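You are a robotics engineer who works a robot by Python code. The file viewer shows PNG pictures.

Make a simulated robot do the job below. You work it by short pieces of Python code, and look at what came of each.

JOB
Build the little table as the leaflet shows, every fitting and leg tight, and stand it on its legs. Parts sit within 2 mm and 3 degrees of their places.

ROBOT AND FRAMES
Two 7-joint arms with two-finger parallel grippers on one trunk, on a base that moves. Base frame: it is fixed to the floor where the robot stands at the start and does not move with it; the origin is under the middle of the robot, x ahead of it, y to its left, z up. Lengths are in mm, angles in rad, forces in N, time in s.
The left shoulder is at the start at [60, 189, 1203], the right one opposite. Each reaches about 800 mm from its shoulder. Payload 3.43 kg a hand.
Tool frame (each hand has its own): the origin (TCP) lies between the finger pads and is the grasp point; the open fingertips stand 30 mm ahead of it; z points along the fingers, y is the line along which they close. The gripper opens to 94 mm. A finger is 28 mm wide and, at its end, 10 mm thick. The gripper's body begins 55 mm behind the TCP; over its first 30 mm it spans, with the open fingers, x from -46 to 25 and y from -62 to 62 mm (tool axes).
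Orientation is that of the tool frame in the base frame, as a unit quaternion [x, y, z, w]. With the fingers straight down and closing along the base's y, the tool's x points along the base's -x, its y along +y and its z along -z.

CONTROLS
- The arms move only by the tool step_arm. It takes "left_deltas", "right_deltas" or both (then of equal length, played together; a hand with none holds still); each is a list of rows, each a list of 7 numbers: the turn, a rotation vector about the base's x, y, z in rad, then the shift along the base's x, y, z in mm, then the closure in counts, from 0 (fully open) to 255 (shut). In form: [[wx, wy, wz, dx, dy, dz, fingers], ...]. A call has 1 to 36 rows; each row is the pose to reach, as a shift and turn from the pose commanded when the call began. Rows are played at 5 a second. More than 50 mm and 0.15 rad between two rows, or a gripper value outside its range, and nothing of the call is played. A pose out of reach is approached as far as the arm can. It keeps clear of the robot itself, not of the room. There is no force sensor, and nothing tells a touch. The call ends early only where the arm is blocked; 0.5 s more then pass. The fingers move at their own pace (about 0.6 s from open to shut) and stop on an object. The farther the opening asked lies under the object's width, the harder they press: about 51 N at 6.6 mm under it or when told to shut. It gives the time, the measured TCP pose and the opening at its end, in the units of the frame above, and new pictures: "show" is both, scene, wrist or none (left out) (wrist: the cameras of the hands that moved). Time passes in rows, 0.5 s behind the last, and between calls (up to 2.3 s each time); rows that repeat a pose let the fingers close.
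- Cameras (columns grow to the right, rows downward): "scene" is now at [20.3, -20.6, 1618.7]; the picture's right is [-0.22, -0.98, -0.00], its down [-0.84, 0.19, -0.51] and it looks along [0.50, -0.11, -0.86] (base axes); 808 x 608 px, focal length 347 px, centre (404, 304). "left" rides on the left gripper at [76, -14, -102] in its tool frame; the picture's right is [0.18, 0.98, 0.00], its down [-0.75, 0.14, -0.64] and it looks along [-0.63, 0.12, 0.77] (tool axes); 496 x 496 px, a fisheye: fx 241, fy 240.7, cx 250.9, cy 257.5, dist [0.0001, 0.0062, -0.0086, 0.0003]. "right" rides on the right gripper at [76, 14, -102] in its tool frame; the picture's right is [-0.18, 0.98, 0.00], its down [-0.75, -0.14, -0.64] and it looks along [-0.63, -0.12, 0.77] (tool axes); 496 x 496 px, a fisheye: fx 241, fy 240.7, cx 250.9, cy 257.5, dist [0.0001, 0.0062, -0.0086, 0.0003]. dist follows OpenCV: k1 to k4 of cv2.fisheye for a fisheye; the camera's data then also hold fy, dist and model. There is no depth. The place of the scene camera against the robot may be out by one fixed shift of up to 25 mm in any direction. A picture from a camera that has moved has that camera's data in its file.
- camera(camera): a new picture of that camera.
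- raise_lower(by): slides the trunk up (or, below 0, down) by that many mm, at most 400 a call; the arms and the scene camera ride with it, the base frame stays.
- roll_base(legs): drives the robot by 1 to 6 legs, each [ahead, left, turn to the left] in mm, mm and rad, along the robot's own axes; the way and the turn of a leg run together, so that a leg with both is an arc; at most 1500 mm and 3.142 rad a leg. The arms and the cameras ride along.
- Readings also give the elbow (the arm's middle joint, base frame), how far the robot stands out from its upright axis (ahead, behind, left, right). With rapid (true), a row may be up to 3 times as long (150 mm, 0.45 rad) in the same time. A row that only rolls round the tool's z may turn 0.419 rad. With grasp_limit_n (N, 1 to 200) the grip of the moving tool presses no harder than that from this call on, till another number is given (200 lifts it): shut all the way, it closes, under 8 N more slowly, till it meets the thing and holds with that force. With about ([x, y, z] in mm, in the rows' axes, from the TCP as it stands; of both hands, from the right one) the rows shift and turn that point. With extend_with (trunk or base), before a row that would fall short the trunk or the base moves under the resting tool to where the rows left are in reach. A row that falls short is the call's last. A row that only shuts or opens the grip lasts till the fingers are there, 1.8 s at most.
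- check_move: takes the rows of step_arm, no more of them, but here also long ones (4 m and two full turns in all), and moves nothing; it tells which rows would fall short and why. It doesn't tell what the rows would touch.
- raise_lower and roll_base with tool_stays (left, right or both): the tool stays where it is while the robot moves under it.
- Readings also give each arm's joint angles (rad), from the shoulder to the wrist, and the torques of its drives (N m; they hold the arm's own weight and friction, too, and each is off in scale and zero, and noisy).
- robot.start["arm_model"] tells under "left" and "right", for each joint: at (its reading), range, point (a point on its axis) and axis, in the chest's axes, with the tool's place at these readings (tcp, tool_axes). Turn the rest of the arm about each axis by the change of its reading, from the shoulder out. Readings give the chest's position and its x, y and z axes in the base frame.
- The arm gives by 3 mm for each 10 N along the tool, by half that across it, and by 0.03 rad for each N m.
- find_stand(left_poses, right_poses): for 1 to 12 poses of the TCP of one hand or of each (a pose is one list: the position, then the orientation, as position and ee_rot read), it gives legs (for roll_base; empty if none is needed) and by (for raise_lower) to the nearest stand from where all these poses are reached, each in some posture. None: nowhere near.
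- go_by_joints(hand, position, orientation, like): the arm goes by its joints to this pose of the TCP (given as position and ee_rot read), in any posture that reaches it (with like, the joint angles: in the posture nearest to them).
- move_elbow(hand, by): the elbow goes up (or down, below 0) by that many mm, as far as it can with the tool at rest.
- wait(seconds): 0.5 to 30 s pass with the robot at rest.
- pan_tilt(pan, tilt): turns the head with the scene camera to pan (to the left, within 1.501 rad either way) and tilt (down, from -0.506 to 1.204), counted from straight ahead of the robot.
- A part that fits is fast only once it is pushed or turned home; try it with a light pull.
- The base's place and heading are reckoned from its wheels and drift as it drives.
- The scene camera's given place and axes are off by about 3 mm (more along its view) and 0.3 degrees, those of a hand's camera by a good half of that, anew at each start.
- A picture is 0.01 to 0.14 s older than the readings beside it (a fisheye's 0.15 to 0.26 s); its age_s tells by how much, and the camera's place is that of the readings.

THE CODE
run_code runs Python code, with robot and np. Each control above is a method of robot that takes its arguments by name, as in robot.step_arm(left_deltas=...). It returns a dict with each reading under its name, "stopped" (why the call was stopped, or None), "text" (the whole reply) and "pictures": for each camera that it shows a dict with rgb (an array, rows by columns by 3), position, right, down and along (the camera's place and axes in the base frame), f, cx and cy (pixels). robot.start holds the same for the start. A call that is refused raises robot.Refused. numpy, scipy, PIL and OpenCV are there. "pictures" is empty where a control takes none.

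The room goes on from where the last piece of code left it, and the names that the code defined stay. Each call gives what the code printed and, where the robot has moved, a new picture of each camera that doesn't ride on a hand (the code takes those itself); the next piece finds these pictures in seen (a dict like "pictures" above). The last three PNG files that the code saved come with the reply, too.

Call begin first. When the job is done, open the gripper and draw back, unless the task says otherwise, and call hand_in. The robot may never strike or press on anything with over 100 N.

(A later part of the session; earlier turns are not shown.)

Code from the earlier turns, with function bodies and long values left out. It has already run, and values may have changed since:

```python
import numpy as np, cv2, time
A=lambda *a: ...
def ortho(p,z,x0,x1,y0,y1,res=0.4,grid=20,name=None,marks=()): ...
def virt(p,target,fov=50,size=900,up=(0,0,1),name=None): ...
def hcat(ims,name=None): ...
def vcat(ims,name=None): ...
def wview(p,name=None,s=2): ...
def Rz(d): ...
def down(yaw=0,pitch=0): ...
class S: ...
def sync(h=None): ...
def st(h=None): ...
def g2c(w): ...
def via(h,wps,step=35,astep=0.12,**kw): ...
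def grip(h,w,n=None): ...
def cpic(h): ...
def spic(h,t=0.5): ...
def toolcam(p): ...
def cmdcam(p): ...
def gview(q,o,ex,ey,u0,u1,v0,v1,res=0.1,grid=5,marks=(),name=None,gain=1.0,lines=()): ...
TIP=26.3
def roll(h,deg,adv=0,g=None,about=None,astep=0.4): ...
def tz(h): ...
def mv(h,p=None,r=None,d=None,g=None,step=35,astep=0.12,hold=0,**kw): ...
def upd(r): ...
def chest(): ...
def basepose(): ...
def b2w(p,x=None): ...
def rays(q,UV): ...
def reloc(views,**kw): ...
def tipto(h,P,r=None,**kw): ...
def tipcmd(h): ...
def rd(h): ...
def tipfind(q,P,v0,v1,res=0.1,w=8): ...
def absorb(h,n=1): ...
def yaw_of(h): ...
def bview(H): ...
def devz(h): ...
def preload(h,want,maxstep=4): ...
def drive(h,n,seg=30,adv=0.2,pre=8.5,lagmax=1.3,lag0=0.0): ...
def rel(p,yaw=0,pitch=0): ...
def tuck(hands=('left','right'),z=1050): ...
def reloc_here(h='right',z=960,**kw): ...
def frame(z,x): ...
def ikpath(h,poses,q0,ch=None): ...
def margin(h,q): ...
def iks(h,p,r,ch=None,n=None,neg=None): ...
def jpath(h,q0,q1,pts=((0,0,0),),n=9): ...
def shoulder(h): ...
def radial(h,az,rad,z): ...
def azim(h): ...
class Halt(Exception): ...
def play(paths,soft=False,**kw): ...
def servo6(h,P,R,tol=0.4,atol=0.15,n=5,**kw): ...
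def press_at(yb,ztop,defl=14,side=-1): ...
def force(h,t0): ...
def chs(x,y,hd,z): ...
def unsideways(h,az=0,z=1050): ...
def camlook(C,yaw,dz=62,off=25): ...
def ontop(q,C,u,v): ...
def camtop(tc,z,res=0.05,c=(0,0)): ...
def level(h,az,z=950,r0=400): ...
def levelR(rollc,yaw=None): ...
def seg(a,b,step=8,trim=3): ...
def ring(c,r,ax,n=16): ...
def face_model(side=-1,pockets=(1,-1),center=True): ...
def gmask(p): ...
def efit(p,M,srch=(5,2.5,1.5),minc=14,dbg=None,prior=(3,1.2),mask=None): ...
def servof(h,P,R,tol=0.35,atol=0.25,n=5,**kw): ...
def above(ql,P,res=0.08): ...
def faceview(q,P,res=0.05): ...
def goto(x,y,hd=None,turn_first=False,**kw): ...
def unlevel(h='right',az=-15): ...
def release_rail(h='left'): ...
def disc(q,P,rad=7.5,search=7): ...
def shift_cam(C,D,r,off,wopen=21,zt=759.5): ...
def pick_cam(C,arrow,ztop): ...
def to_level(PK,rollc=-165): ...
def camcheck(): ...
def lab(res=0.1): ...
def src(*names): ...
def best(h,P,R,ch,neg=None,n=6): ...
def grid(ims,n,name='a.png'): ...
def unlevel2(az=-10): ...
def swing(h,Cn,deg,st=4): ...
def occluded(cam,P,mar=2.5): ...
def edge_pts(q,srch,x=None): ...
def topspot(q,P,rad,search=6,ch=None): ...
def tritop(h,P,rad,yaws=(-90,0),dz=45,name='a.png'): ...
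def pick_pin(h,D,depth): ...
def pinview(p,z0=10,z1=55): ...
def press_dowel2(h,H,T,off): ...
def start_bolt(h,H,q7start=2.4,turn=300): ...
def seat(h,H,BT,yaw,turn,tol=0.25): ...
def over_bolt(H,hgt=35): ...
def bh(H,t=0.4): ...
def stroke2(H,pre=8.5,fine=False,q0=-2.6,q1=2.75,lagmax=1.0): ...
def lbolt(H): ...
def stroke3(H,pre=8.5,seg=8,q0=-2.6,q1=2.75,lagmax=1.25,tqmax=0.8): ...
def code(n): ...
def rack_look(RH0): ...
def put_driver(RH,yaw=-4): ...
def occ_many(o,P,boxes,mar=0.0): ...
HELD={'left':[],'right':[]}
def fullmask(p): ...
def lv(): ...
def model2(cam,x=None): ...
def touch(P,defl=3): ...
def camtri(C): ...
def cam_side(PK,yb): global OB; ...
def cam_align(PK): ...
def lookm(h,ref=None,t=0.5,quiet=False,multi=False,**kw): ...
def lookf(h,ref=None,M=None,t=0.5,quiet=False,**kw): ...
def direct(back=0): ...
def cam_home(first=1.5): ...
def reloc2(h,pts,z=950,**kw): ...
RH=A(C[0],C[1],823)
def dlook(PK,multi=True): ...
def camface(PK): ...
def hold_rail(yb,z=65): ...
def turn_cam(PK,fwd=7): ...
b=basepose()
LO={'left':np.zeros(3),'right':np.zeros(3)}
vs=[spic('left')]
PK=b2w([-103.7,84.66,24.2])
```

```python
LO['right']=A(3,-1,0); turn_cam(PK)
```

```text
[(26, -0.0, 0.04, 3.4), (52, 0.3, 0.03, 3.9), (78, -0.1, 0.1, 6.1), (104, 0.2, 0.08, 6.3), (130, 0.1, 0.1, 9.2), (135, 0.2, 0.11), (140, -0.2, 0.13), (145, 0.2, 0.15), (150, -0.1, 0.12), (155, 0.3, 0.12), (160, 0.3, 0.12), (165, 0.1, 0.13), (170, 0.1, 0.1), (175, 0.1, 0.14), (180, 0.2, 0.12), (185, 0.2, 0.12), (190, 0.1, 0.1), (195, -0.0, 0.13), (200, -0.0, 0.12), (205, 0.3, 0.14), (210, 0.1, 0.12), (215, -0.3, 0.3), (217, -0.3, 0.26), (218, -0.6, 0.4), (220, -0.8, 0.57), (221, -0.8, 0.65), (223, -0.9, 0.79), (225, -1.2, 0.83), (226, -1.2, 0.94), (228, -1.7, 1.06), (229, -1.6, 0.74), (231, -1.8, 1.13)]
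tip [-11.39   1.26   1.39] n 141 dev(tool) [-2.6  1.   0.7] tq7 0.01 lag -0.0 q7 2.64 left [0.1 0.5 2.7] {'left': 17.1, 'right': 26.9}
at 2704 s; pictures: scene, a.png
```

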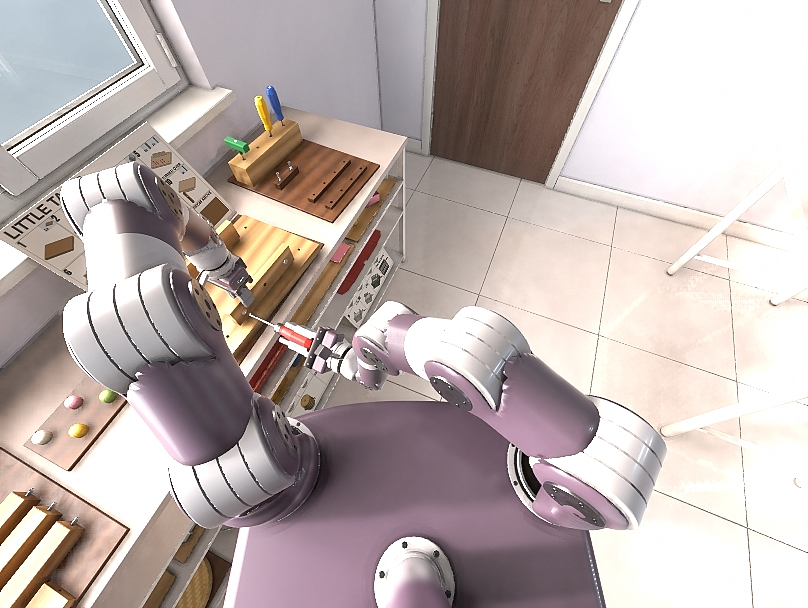

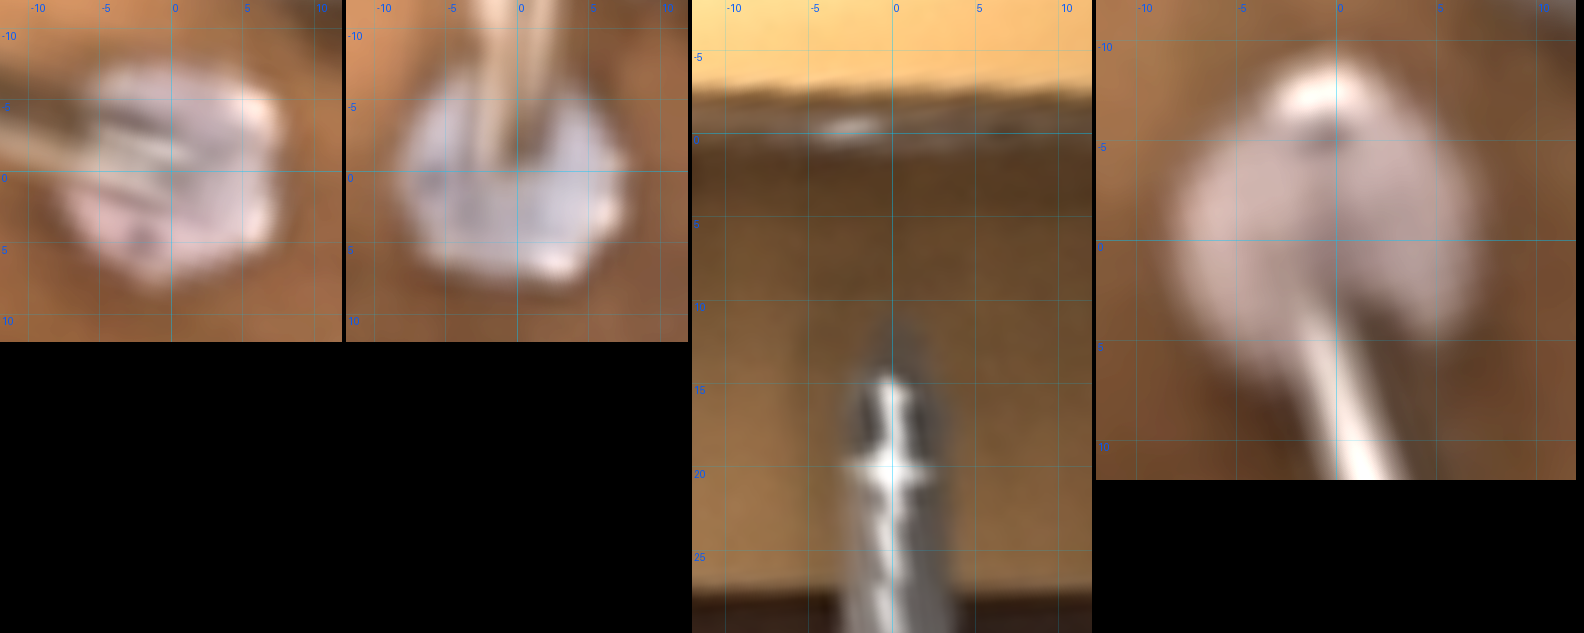

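```python
grip('left',45); mv('left',d=[0,0,110],step=20); mv('left',d=[0,60,30]); unlevel2(); LO={'left':np.zeros(3),'right':np.zeros(3)}
upd(robot.raise_lower(by=1245-chest()[0][2])); sync(); tuck()
goto(40,-300,0); goto(70,-565,70); goto(124,-565,70)
vs=reloc_here('right',1030); TT=A(0,0,135)
vs=rack_look(RH)
mv('right',[770,-720,1040],down(0,15)); p=spic('right'); q=cmdcam(p); virt(q,[812,-720,860],60,900,name='b.png')
```

```text
[-0.97  0.36  0.35  1.75 -0.01  0.69  0.01]
base [  37.521 -297.875    0.07 ] chest [-60.5, -286.9, 1244.0]
base [  78.057 -565.937    1.314] chest [-95.7, -553.4, 1244.1]
base [ 119.672 -562.984    1.224] chest [-51.9, -562.4, 1245.4]
coarse [  1.61   9.   -20.    -2.  ]
[[-0.34 -0.17  1.29  0.02  4.   59.  ]
 [-1.65  0.2   0.67 -0.01  4.   53.  ]]
drift [  8.   -19.98   0.98  -2.  ] base [ 122.182 -559.043    1.26 ]
at 2752 s; pictures: scene, a.png, b.png
```

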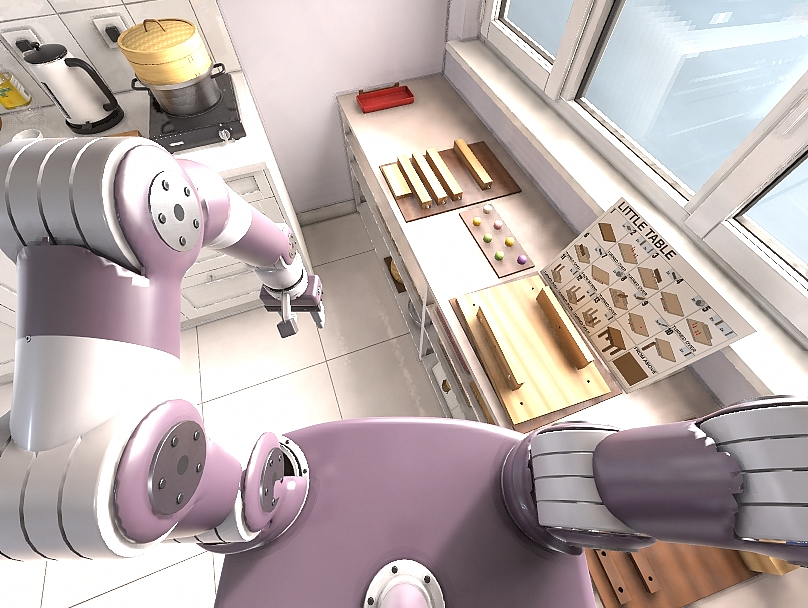

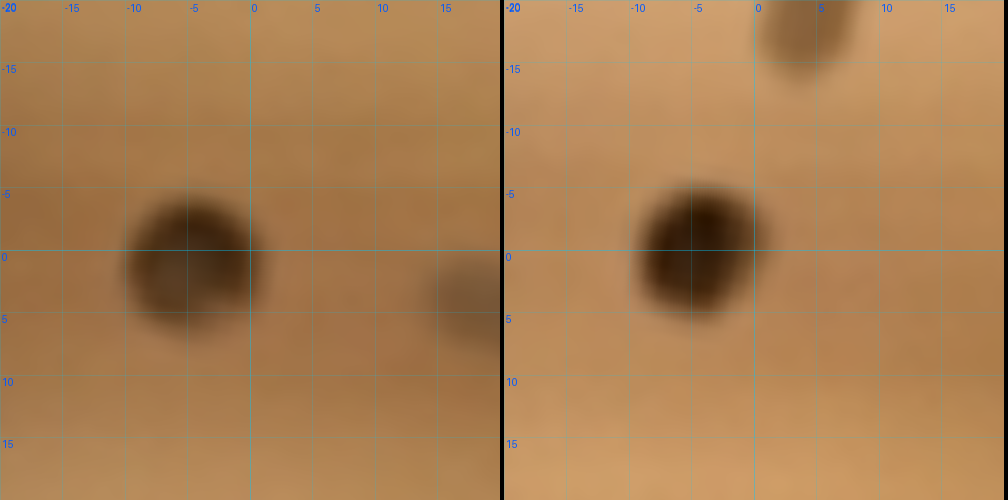

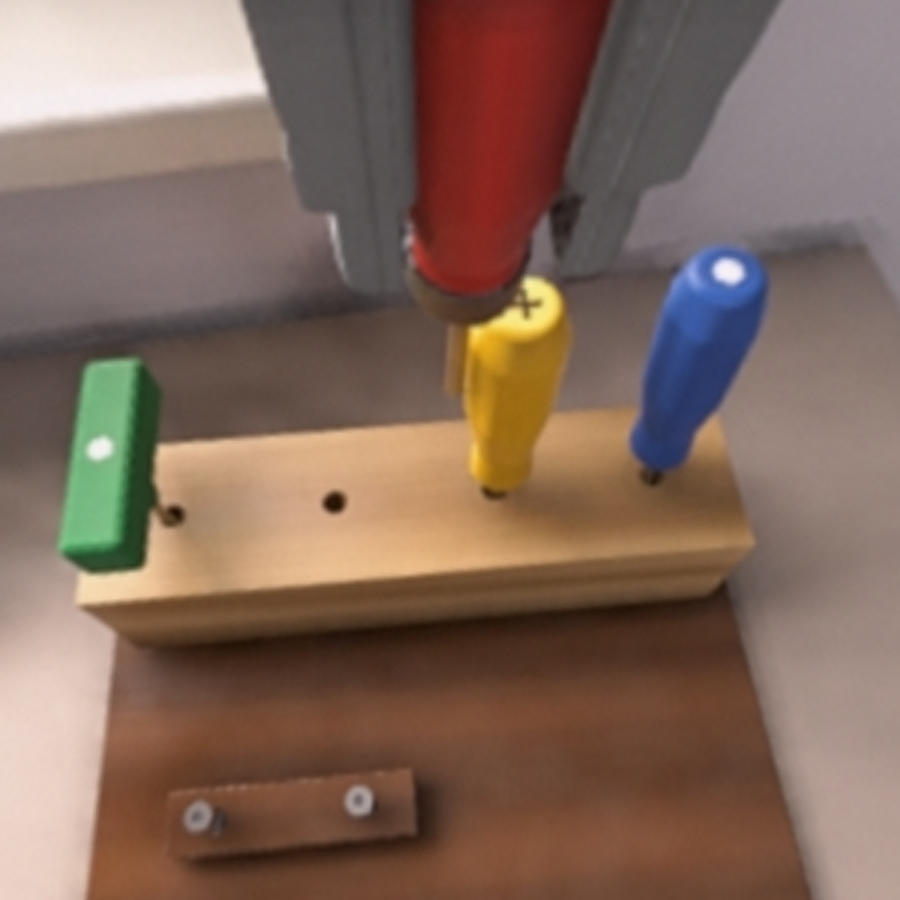

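```python
mv('right',d=[0,45,10],step=10); RH=A(812.4,-668.3,823); tipto('right',RH+A(0,0,60),down(0,0)); put_driver(RH,82); HELD['right']=[]
mv('right',[770,-700,1020],down(0,15),astep=0.3); p=spic('right'); q=cmdcam(p); virt(q,[812,-720,860],60,900,name='b.png')
```

```text
dev(tool) [ 1.2 -2.1 -2. ] tq7 0.04 lag 0.3 q7 -1.64
dev(tool) [-0.4 -0.7 -0.8] tq7 0.08 lag 0.3 q7 -1.64
dev(tool) [ 0.3 -1.1 -0.4] tq7 0.09 lag 0.3 q7 -1.64 903.0
dev(tool) [-1.  -0.8 -0.9] tq7 0.07 lag 0.3 q7 -1.63 900.0
dev(tool) [ 1.5  0.3 -0.7] tq7 0.08 lag 0.3 q7 -1.64 897.0
dev(tool) [ 1.3  0.3 -3.6] tq7 0.09 lag 0.3 q7 -1.64 894.0
at 2771 s; pictures: scene, a.png, b.png
```

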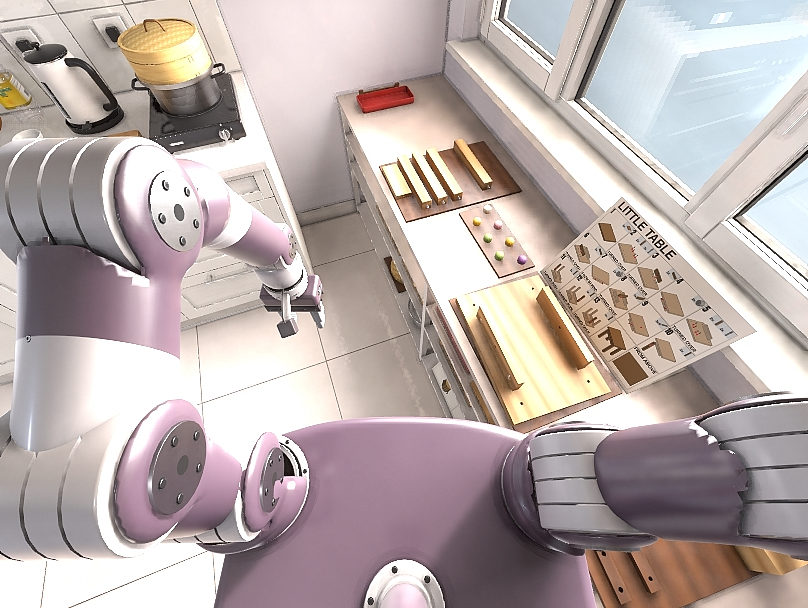

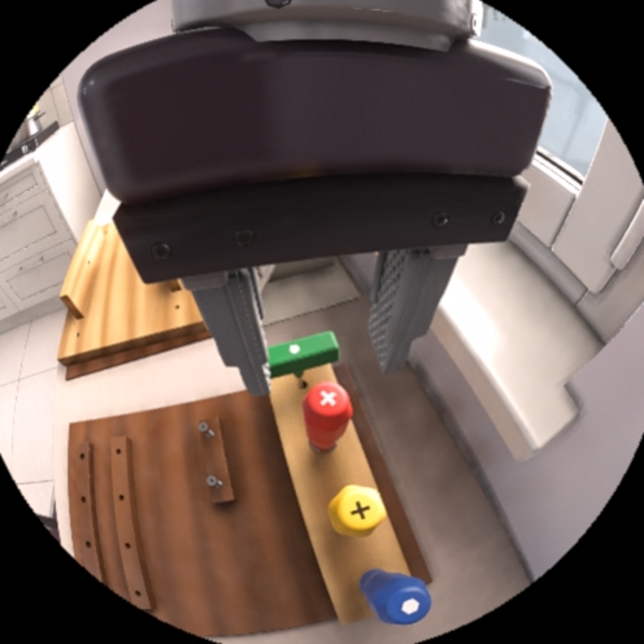

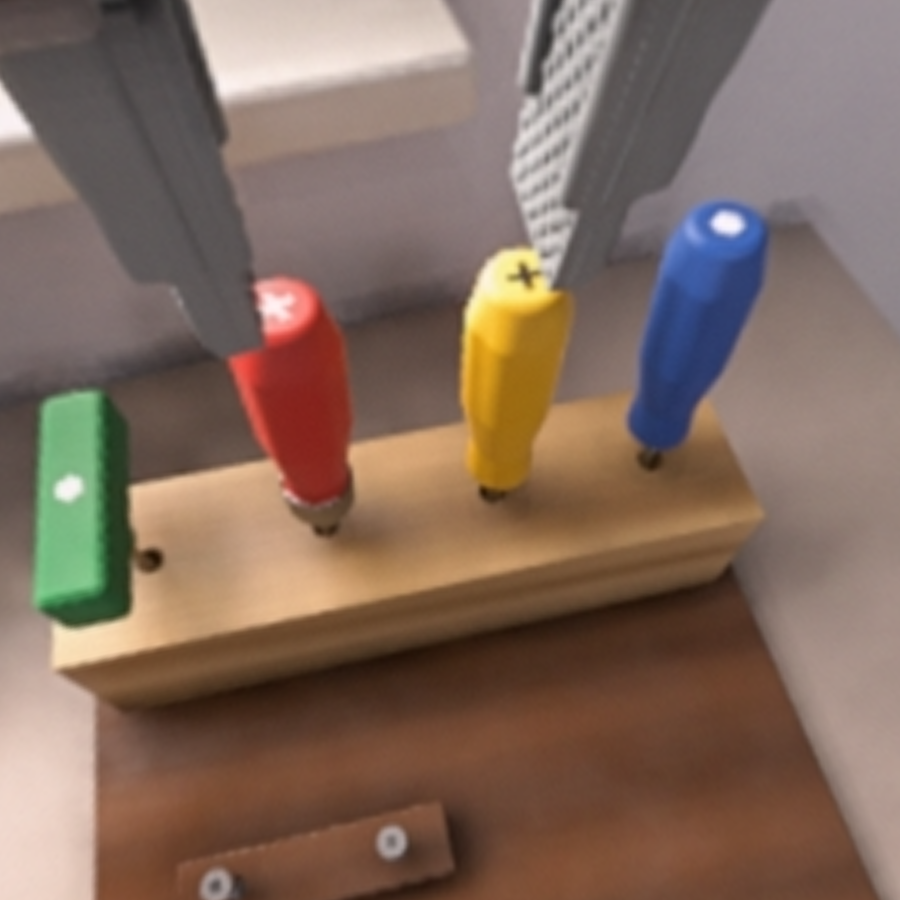

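```python
via('right',[([700,-600,1030],down(20,0)),([560,-400,1040],down(50,0))]); tuck()
goto(70,-565); goto(70,-200,0,turn_first=True); vs=reloc_here('right',980); tuck(('right',))
goto(100,220,0); upd(robot.raise_lower(by=1170-chest()[0][2])); sync()
mv('left',[520,470,900],down(0,0),g=g2c(68)); A1=spic('left'); print(S.q['left'])
hcat([wview(A1,s=1.5),ortho(cmdcam(A1),770,400,620,310,620,0.35,20)],'a.png')
```

```text
base [  68.906 -567.027    1.259] chest [-102.9, -554.5, 1251.0]
base [  89.228 -201.632   -0.1  ] chest [2.8, -210.1, 1252.3]
coarse [ 1.25 12.   -1.   -0.5 ]
[[-0.07  0.58  0.43  0.44  3.   56.  ]
 [-0.11 -0.61  0.13  0.48  2.   53.  ]]
drift [11.91 -1.01  0.28 -0.04] base [  77.219 -201.083   -0.05 ]
base [ 96.892 214.414  -0.008] chest [146.1, 187.0, 1249.6]
[ 0.194  0.361  0.913  1.422  0.007  0.445 -0.188]
at 2798 s; pictures: scene, a.png
```

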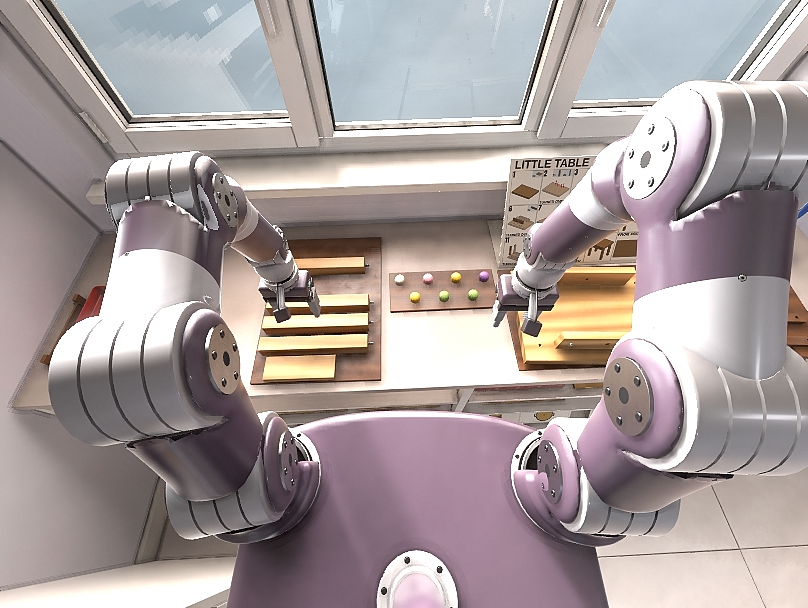

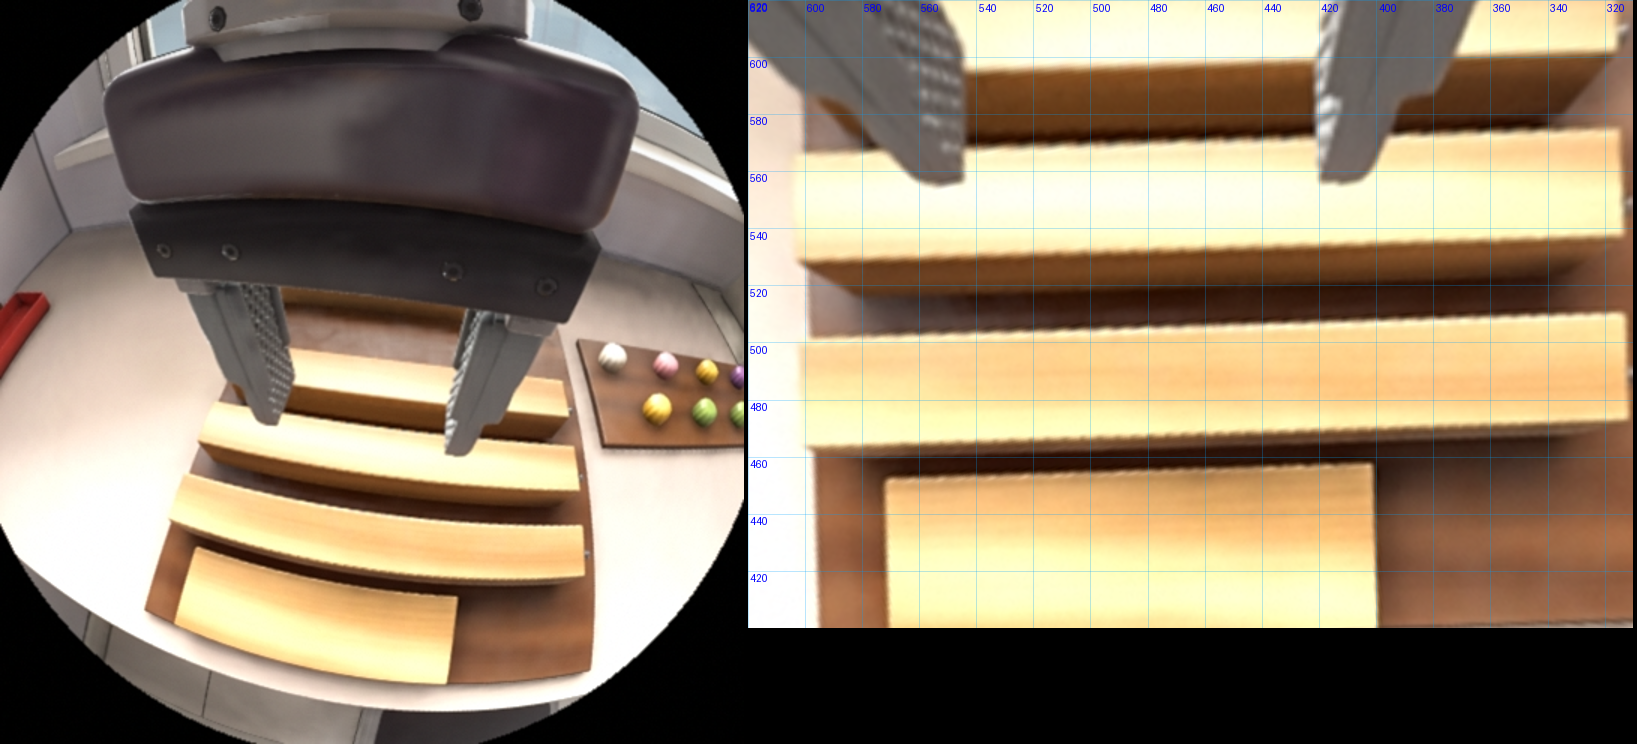

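```python
grip('left',0); Pc=A(425,486,770)
mv('left',Pc+A(0,0,70),down(2,0)); q=cmdcam(spic('left')); i0=ortho(q,770,370,480,380,590,0.25,20)
mv('left',Pc+A(0,0,TIP+4),step=10); d0=devz('left')
for k in range(6):
    mv('left',d=[0,0,-1.8],step=2); print(rd('left'))
    if devz('left')-d0>2.5: break
zc=S.cp['left'][2]; print(zc-TIP)
mv('left',d=[-12.5,0,0],step=2.5); mv('left',d=[0,0,10],step=4); mv('left',Pc+A(0,0,70)); q=cmdcam(spic('left')); i1=ortho(q,770,370,480,380,590,0.25,20); vcat([i0,i1],'a.png')
```

```text
dev(tool) [1.1 2.1 1. ] tq7 0.06 lag -0.3 q7 -0.26
dev(tool) [ 1.   1.7 -0.7] tq7 0.09 lag -0.3 q7 -0.26
dev(tool) [ 1.   1.7 -2.5] tq7 -0.02 lag -0.3 q7 -0.26
768.6000000000001
at 2807 s; pictures: scene, a.png
```

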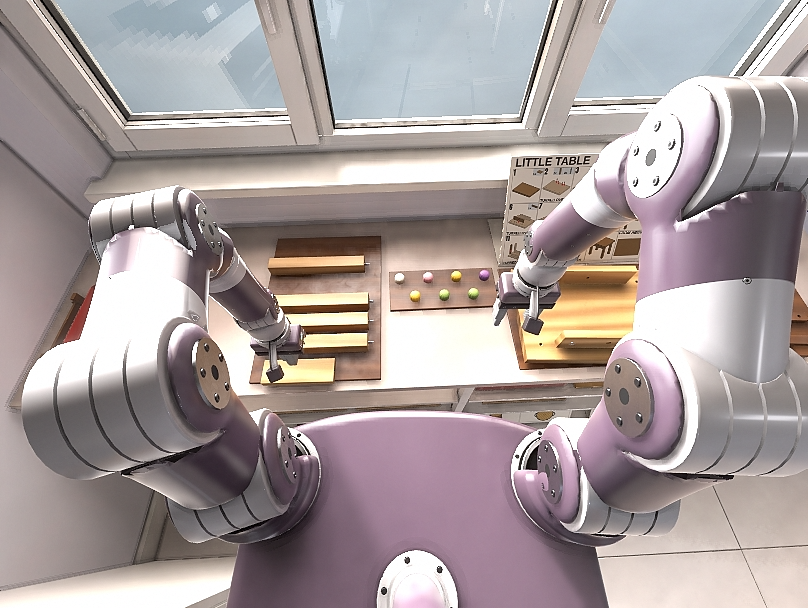

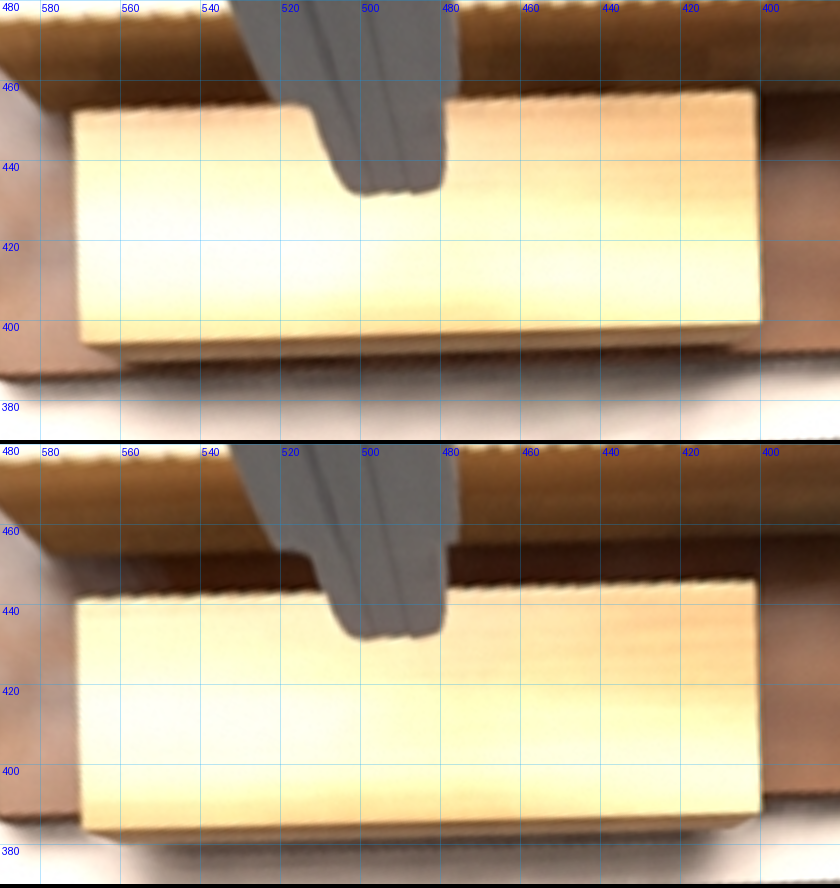

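```python
qa=q
mv('left',[415.7,440.4,850],down(-88.4,0),g=g2c(66),astep=0.14); mv('left',[415.7,440.4,826],step=12); p=spic('left'); st('left'); q=cmdcam(p)
ex=Rz(1.6).apply([0,-1,0]); ey=Rz(1.6).apply([-1,0,0])
vcat([gview(q_,[415.7,440.4,771],ex,ey,-140,50,-60,40,0.14,10) for q_ in(q,qa)],'a.png')
```

```text
left pos [415.969 440.486 824.784] err [ 0.269  0.086 -1.216] rerr(deg) [ 0.2  0.  -0. ] w 66.1 q [ 0.15  0.27  1.2   1.6  -0.02  0.08 -1.67] tq [-0.2 -6.4 -4.8 -1.7 -0.1  0.   0. ] t 2810.9
at 2811 s; pictures: scene, a.png
```

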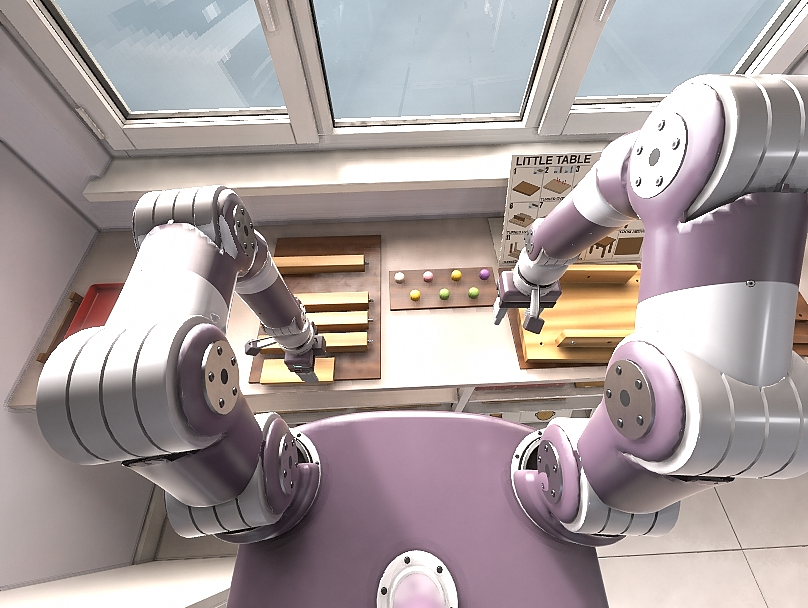

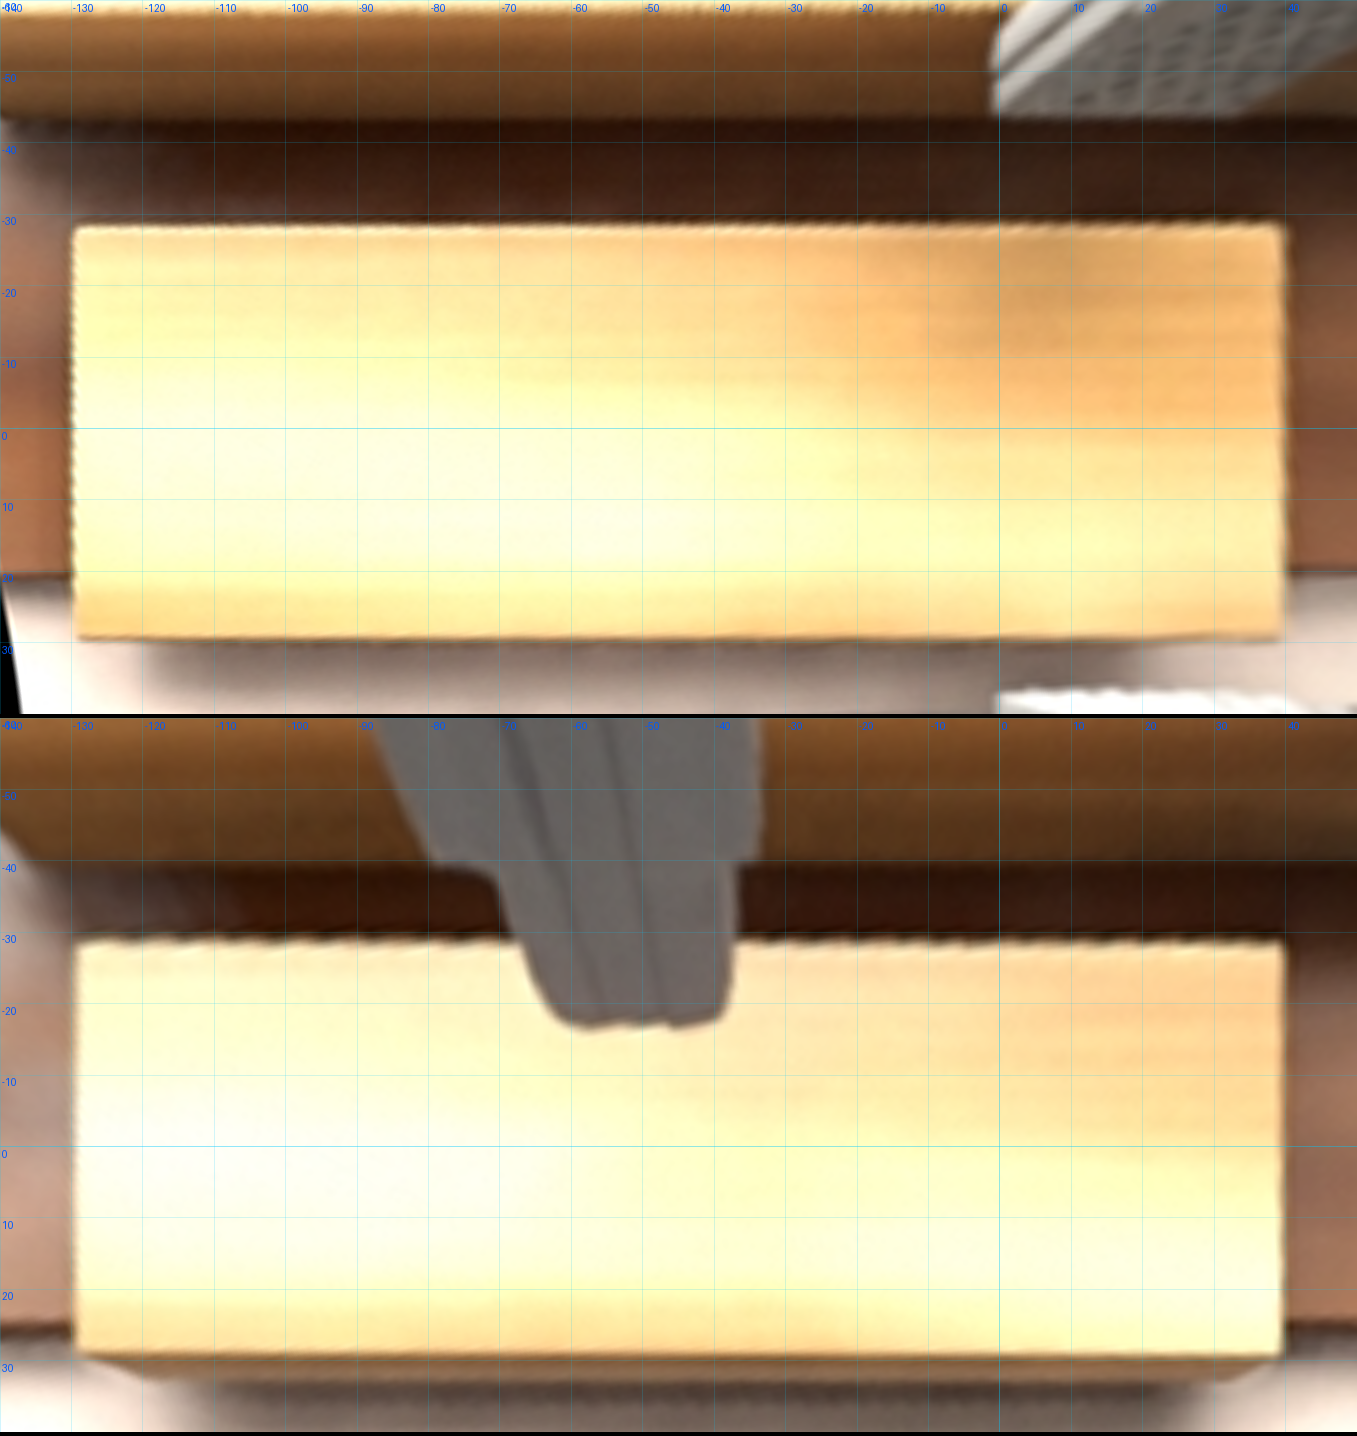

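```python
mv('left',[415.4,440.4,805],step=12); mv('left',[415.4,440.4,785],step=5); print(rd('left'))
print(grip('left',0,200)); mv('left',d=[0,0,45],step=10); mv('left',d=[30,-20,130]); p=spic('left'); print(S.w['left'])
tc=toolcam(p); gview(tc,[0,0,13.3],[1,0,0],[0,1,0],-60,140,-40,40,0.14,10).save('a.png')
upd(robot.raise_lower(by=1235-chest()[0][2])); sync()
p,r=rel([430,230,1080],-90); mv('left',p,r); tuck(('right',))
goto(90,-220,0); vs=reloc_here('right',980); mv('right',[520,-520,1080],down(0,0))
```

```text
dev(tool) [ 0.6 -0.3  2. ] tq7 0.10 lag 0.0 q7 -1.67
58.5
58.5
base [  87.691 -214.073   -0.008] chest [13.8, -226.6, 1234.7]
coarse [  1.53  -5.   -11.    -0.75]
[[ 0.94 -0.08 -1.76 -0.11  3.   58.  ]
 [-0.28 -0.31 -2.18 -0.11  3.   55.  ]]
drift [ -4.67 -11.2   -1.97  -0.86] base [  91.688 -210.05     0.007]
at 2830 s; pictures: scene, a.png
```

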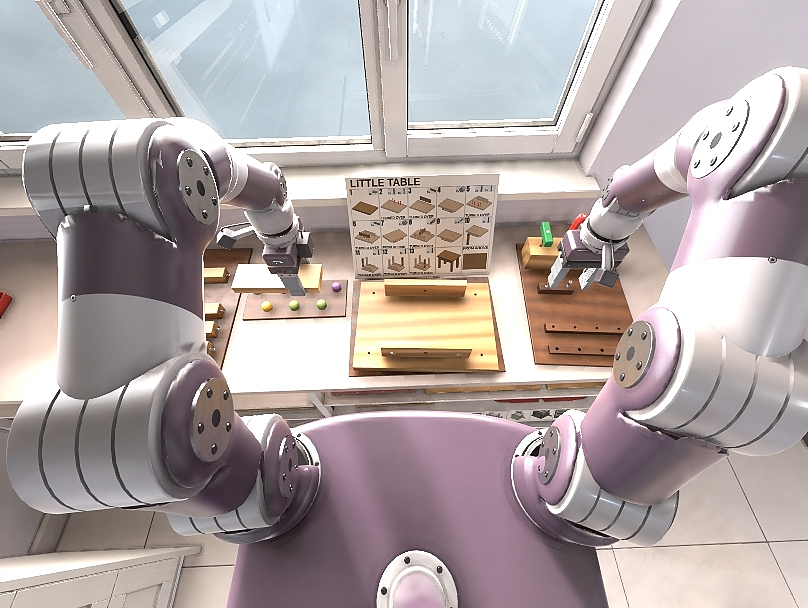

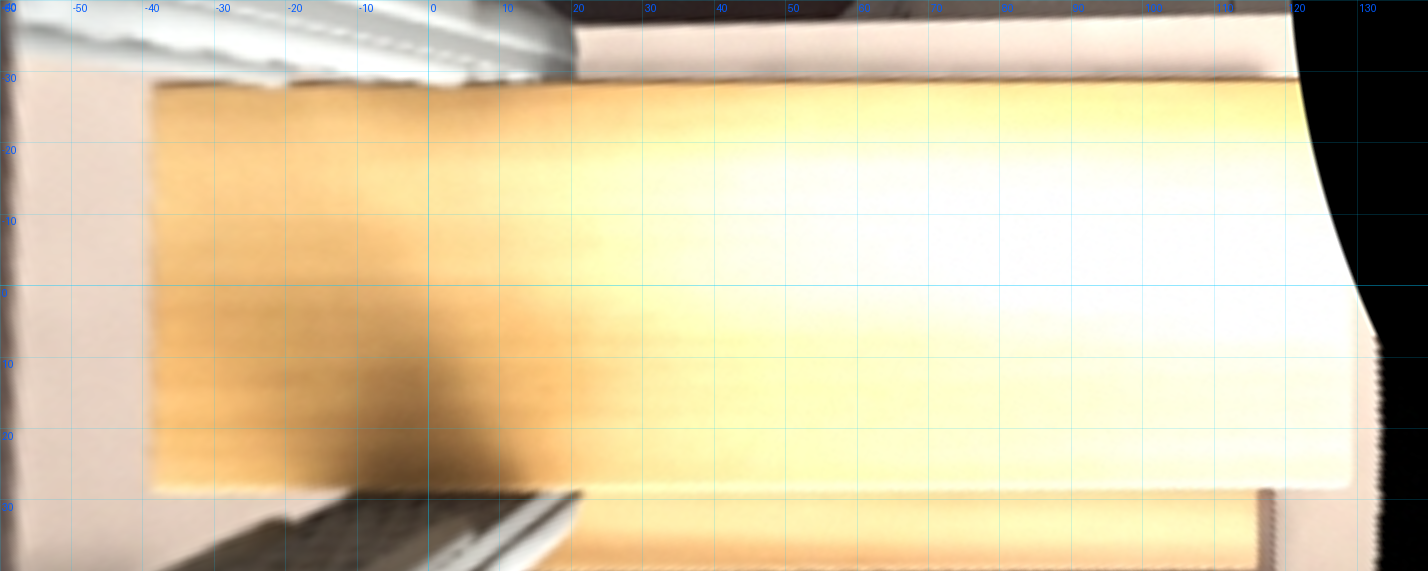

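```python
az=azim('left'); print(az)
mv('left',r=down(az,0))
for pit,rad in((30,450),(60,510),(85,540)):
    mv('left',radial('left',az,rad,1085),down(az,pit),astep=0.1); print(S.q['left'])
HO=A(590,-170,985); RHO=frame([0,-1,0],[-1,0,0])
if abs(S.q['left'][4])<0.5:
    via('left',[([690,-20,1060],frame([1,0,0],[0,-1,0])),(HO,RHO)],step=25,astep=0.1); st('left')
RC_=S.cp['left']+S.cr['left'].apply([45.5,0,23.5]); print(RC_)
mv('right',RC_+A(0,-200,140),down(0,0),g=g2c(50),astep=0.14); mv('right',RC_+A(0,0,140)); mv('right',RC_+A(0,0,80),step=20); pr=spic('right'); st('right')
gview(cmdcam(pr),RC_+A(0,0,29.5),[1,0,0],[0,-1,0],-100,100,-30,30,0.12,10).save('a.png')
```

```text
6.437820980487989
[ 0.106  0.017  0.956  1.506 -0.002  0.136 -0.003]
[ 0.105  0.089  1.159  1.412  0.007 -0.569 -0.01 ]
[ 0.105  0.325  1.292  1.166  0.002 -1.127 -0.005]
left pos [ 590.428 -171.095  984.853] err [ 0.428 -1.095 -0.147] rerr(deg) [ 0.3 -0.1 -0.2] w 58.5 q [ 0.12  1.12  0.88  0.62 -1.69 -1.64  2.08] tq [  0.2 -11.6  -5.8  -3.8   0.7  -1.3   0.1] t 2844.9
[ 544.5 -193.5  985. ]
right pos [ 544.751 -192.035 1065.053] err [0.251 1.465 0.053] rerr(deg) [-0.1 -0.1 -0.1] w 49.7 q [-0.49  0.56  0.3   1.53 -0.    0.75  0.5 ] tq [  0.8 -15.3  -7.6  -3.8  -0.3  -0.1   0.1] t 2849.6
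at 2850 s; pictures: scene, a.png
```

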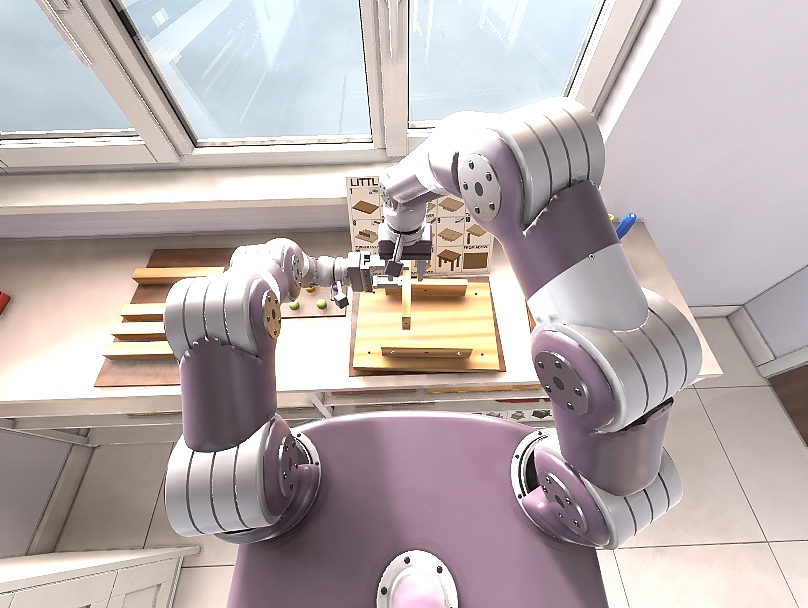

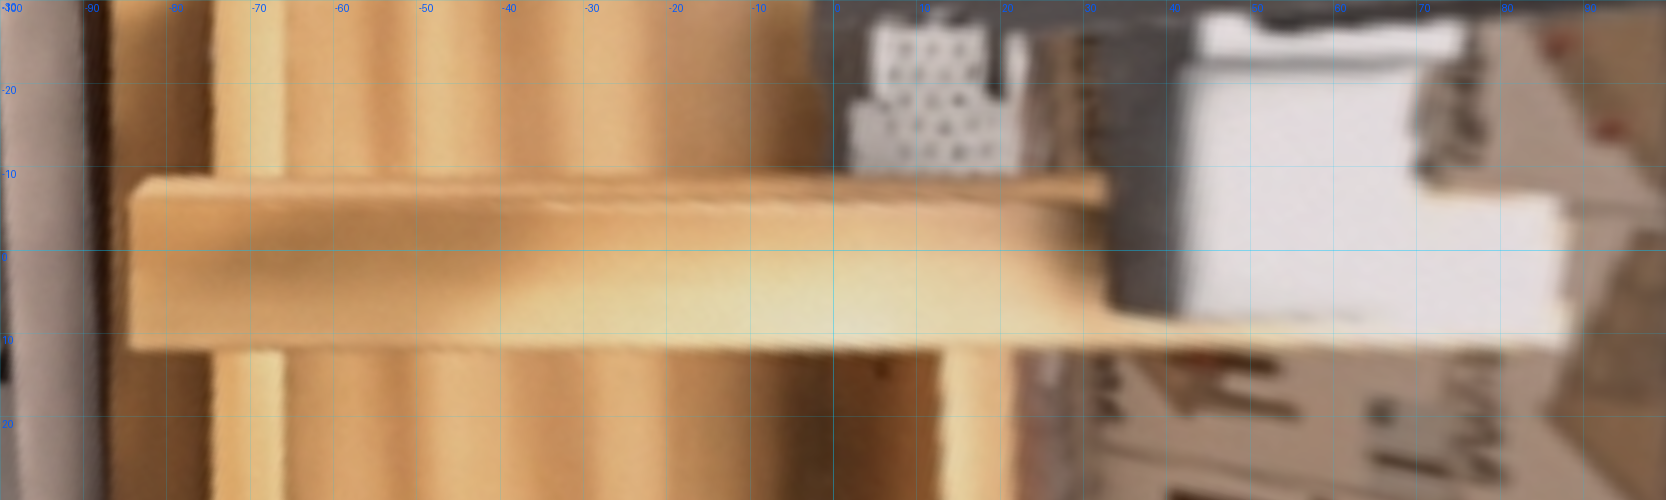

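```python
G=RC_+A(0.9,-2.6,0)
mv('right',G+A(0,0,70),down(0,0),g=g2c(32)); mv('right',G+A(0,0,20),step=10); print(rd('right'))
print(grip('right',0,200)); print(rd('right'),rd('left'))
grip('left',90); mv('left',d=[0,70,0],step=15); mv('left',d=[20,40,0]); pr=spic('right'); pl=cpic('left'); st()
ql=cmdcam(pl); Pc=S.cp['right']+A(0,9.15,0)
gview(ql,Pc,[-1,0,0],[0,0,-1],-95,95,-30,60,0.12,10).save('a.png')
gview(toolcam(pr),[0,0,-9.5],[1,0,0],[0,1,0],-40,100,-25,25,0.12,10).save('b.png')
```

```text
dev(tool) [ 0.7  2.3 -0.1] tq7 0.12 lag 0.1 q7 0.50
21.6
dev(tool) [ 0.9  1.8 -0.3] tq7 0.07 lag 0.1 q7 0.50 dev(tool) [ 0.2 -0.6 -1.4] tq7 0.16 lag 0.3 q7 2.08
left pos [609.16  -61.127 984.553] err [-0.84  -1.127 -0.447] rerr(deg) [ 0.1 -0.2 -0.1] w 89.5 q [ 0.34  1.36  0.65  0.44 -1.85 -1.79  2.22] tq [ -0.1 -11.7  -5.5  -3.9   0.6  -0.8   0. ] t 2856.6
right pos [ 544.641 -193.647 1004.953] err [-0.759  2.453 -0.047] rerr(deg) [-0.2 -0.1 -0.2] w 21.6 q [-0.48  0.68  0.34  1.5  -0.01  0.61  0.5 ] tq [  0.8 -17.1  -7.5  -3.5  -0.3  -0.2   0. ] t 2856.6
at 2857 s; pictures: scene, a.png, b.png
```

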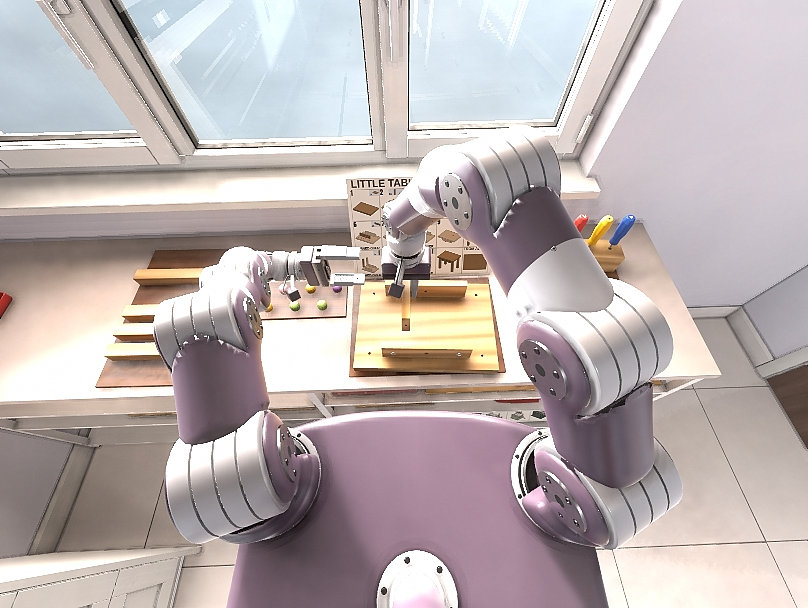

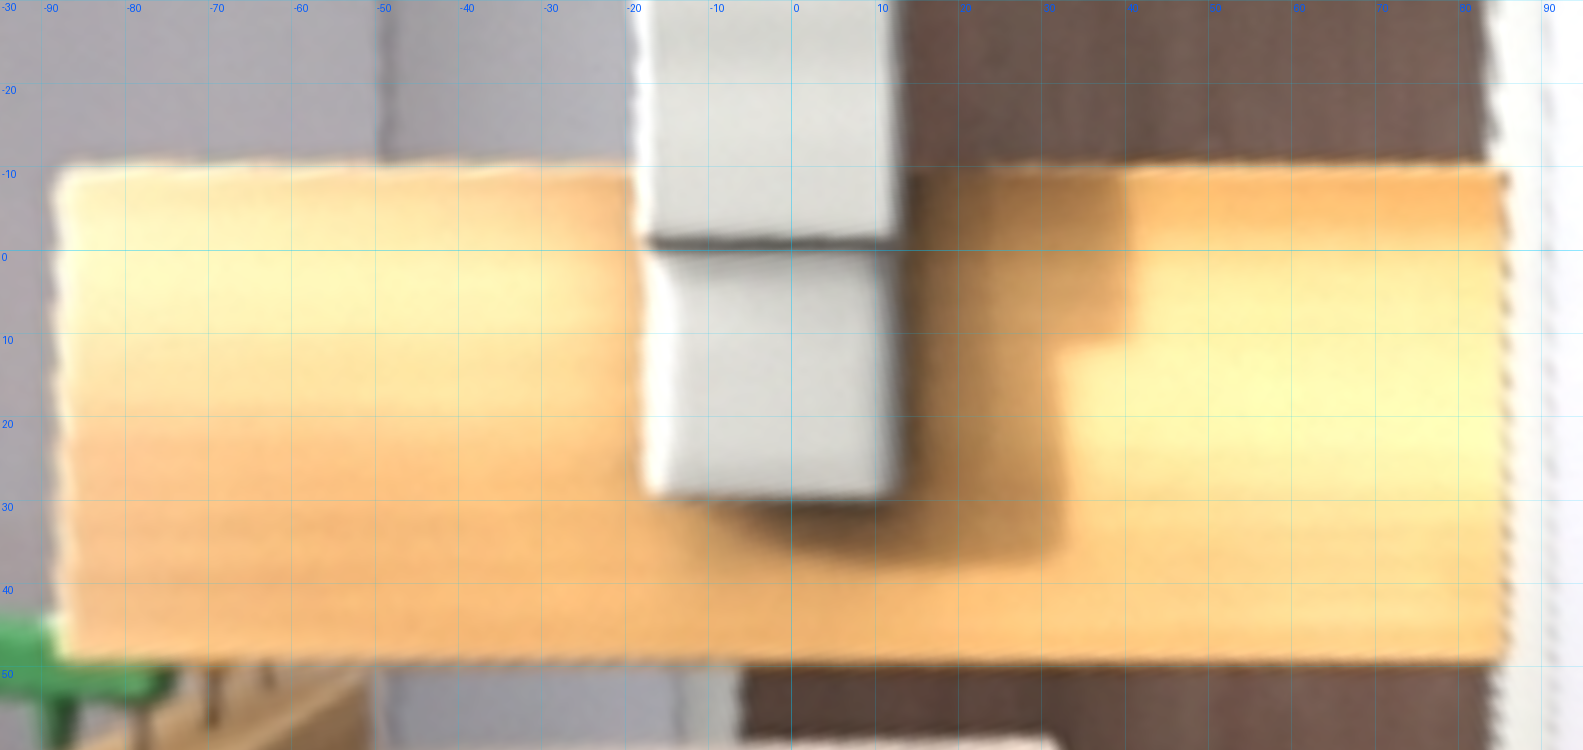

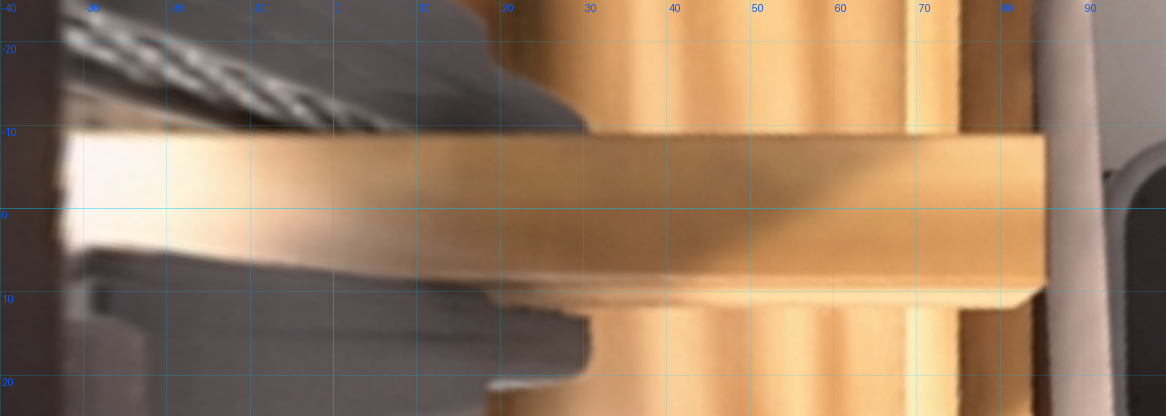

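```python
mv('left',d=[-10,75,-10]); ims=[]
for yaw,sg in((-90,1),(90,-1)):
    mv('right',r=down(0,0),astep=0.3); mv('right',r=down(yaw,0),astep=0.3); pl=spic('left'); ql=cmdcam(pl)
    ims.append(gview(ql,S.cp['right']+A(0,85.2,0),[-1,0,0],[0,0,-1],-20,20,-18,58,0.1,5))
mv('right',r=down(0,0),astep=0.3); hcat(ims,'a.png')
```

```text
at 2866 s; pictures: scene, a.png
```

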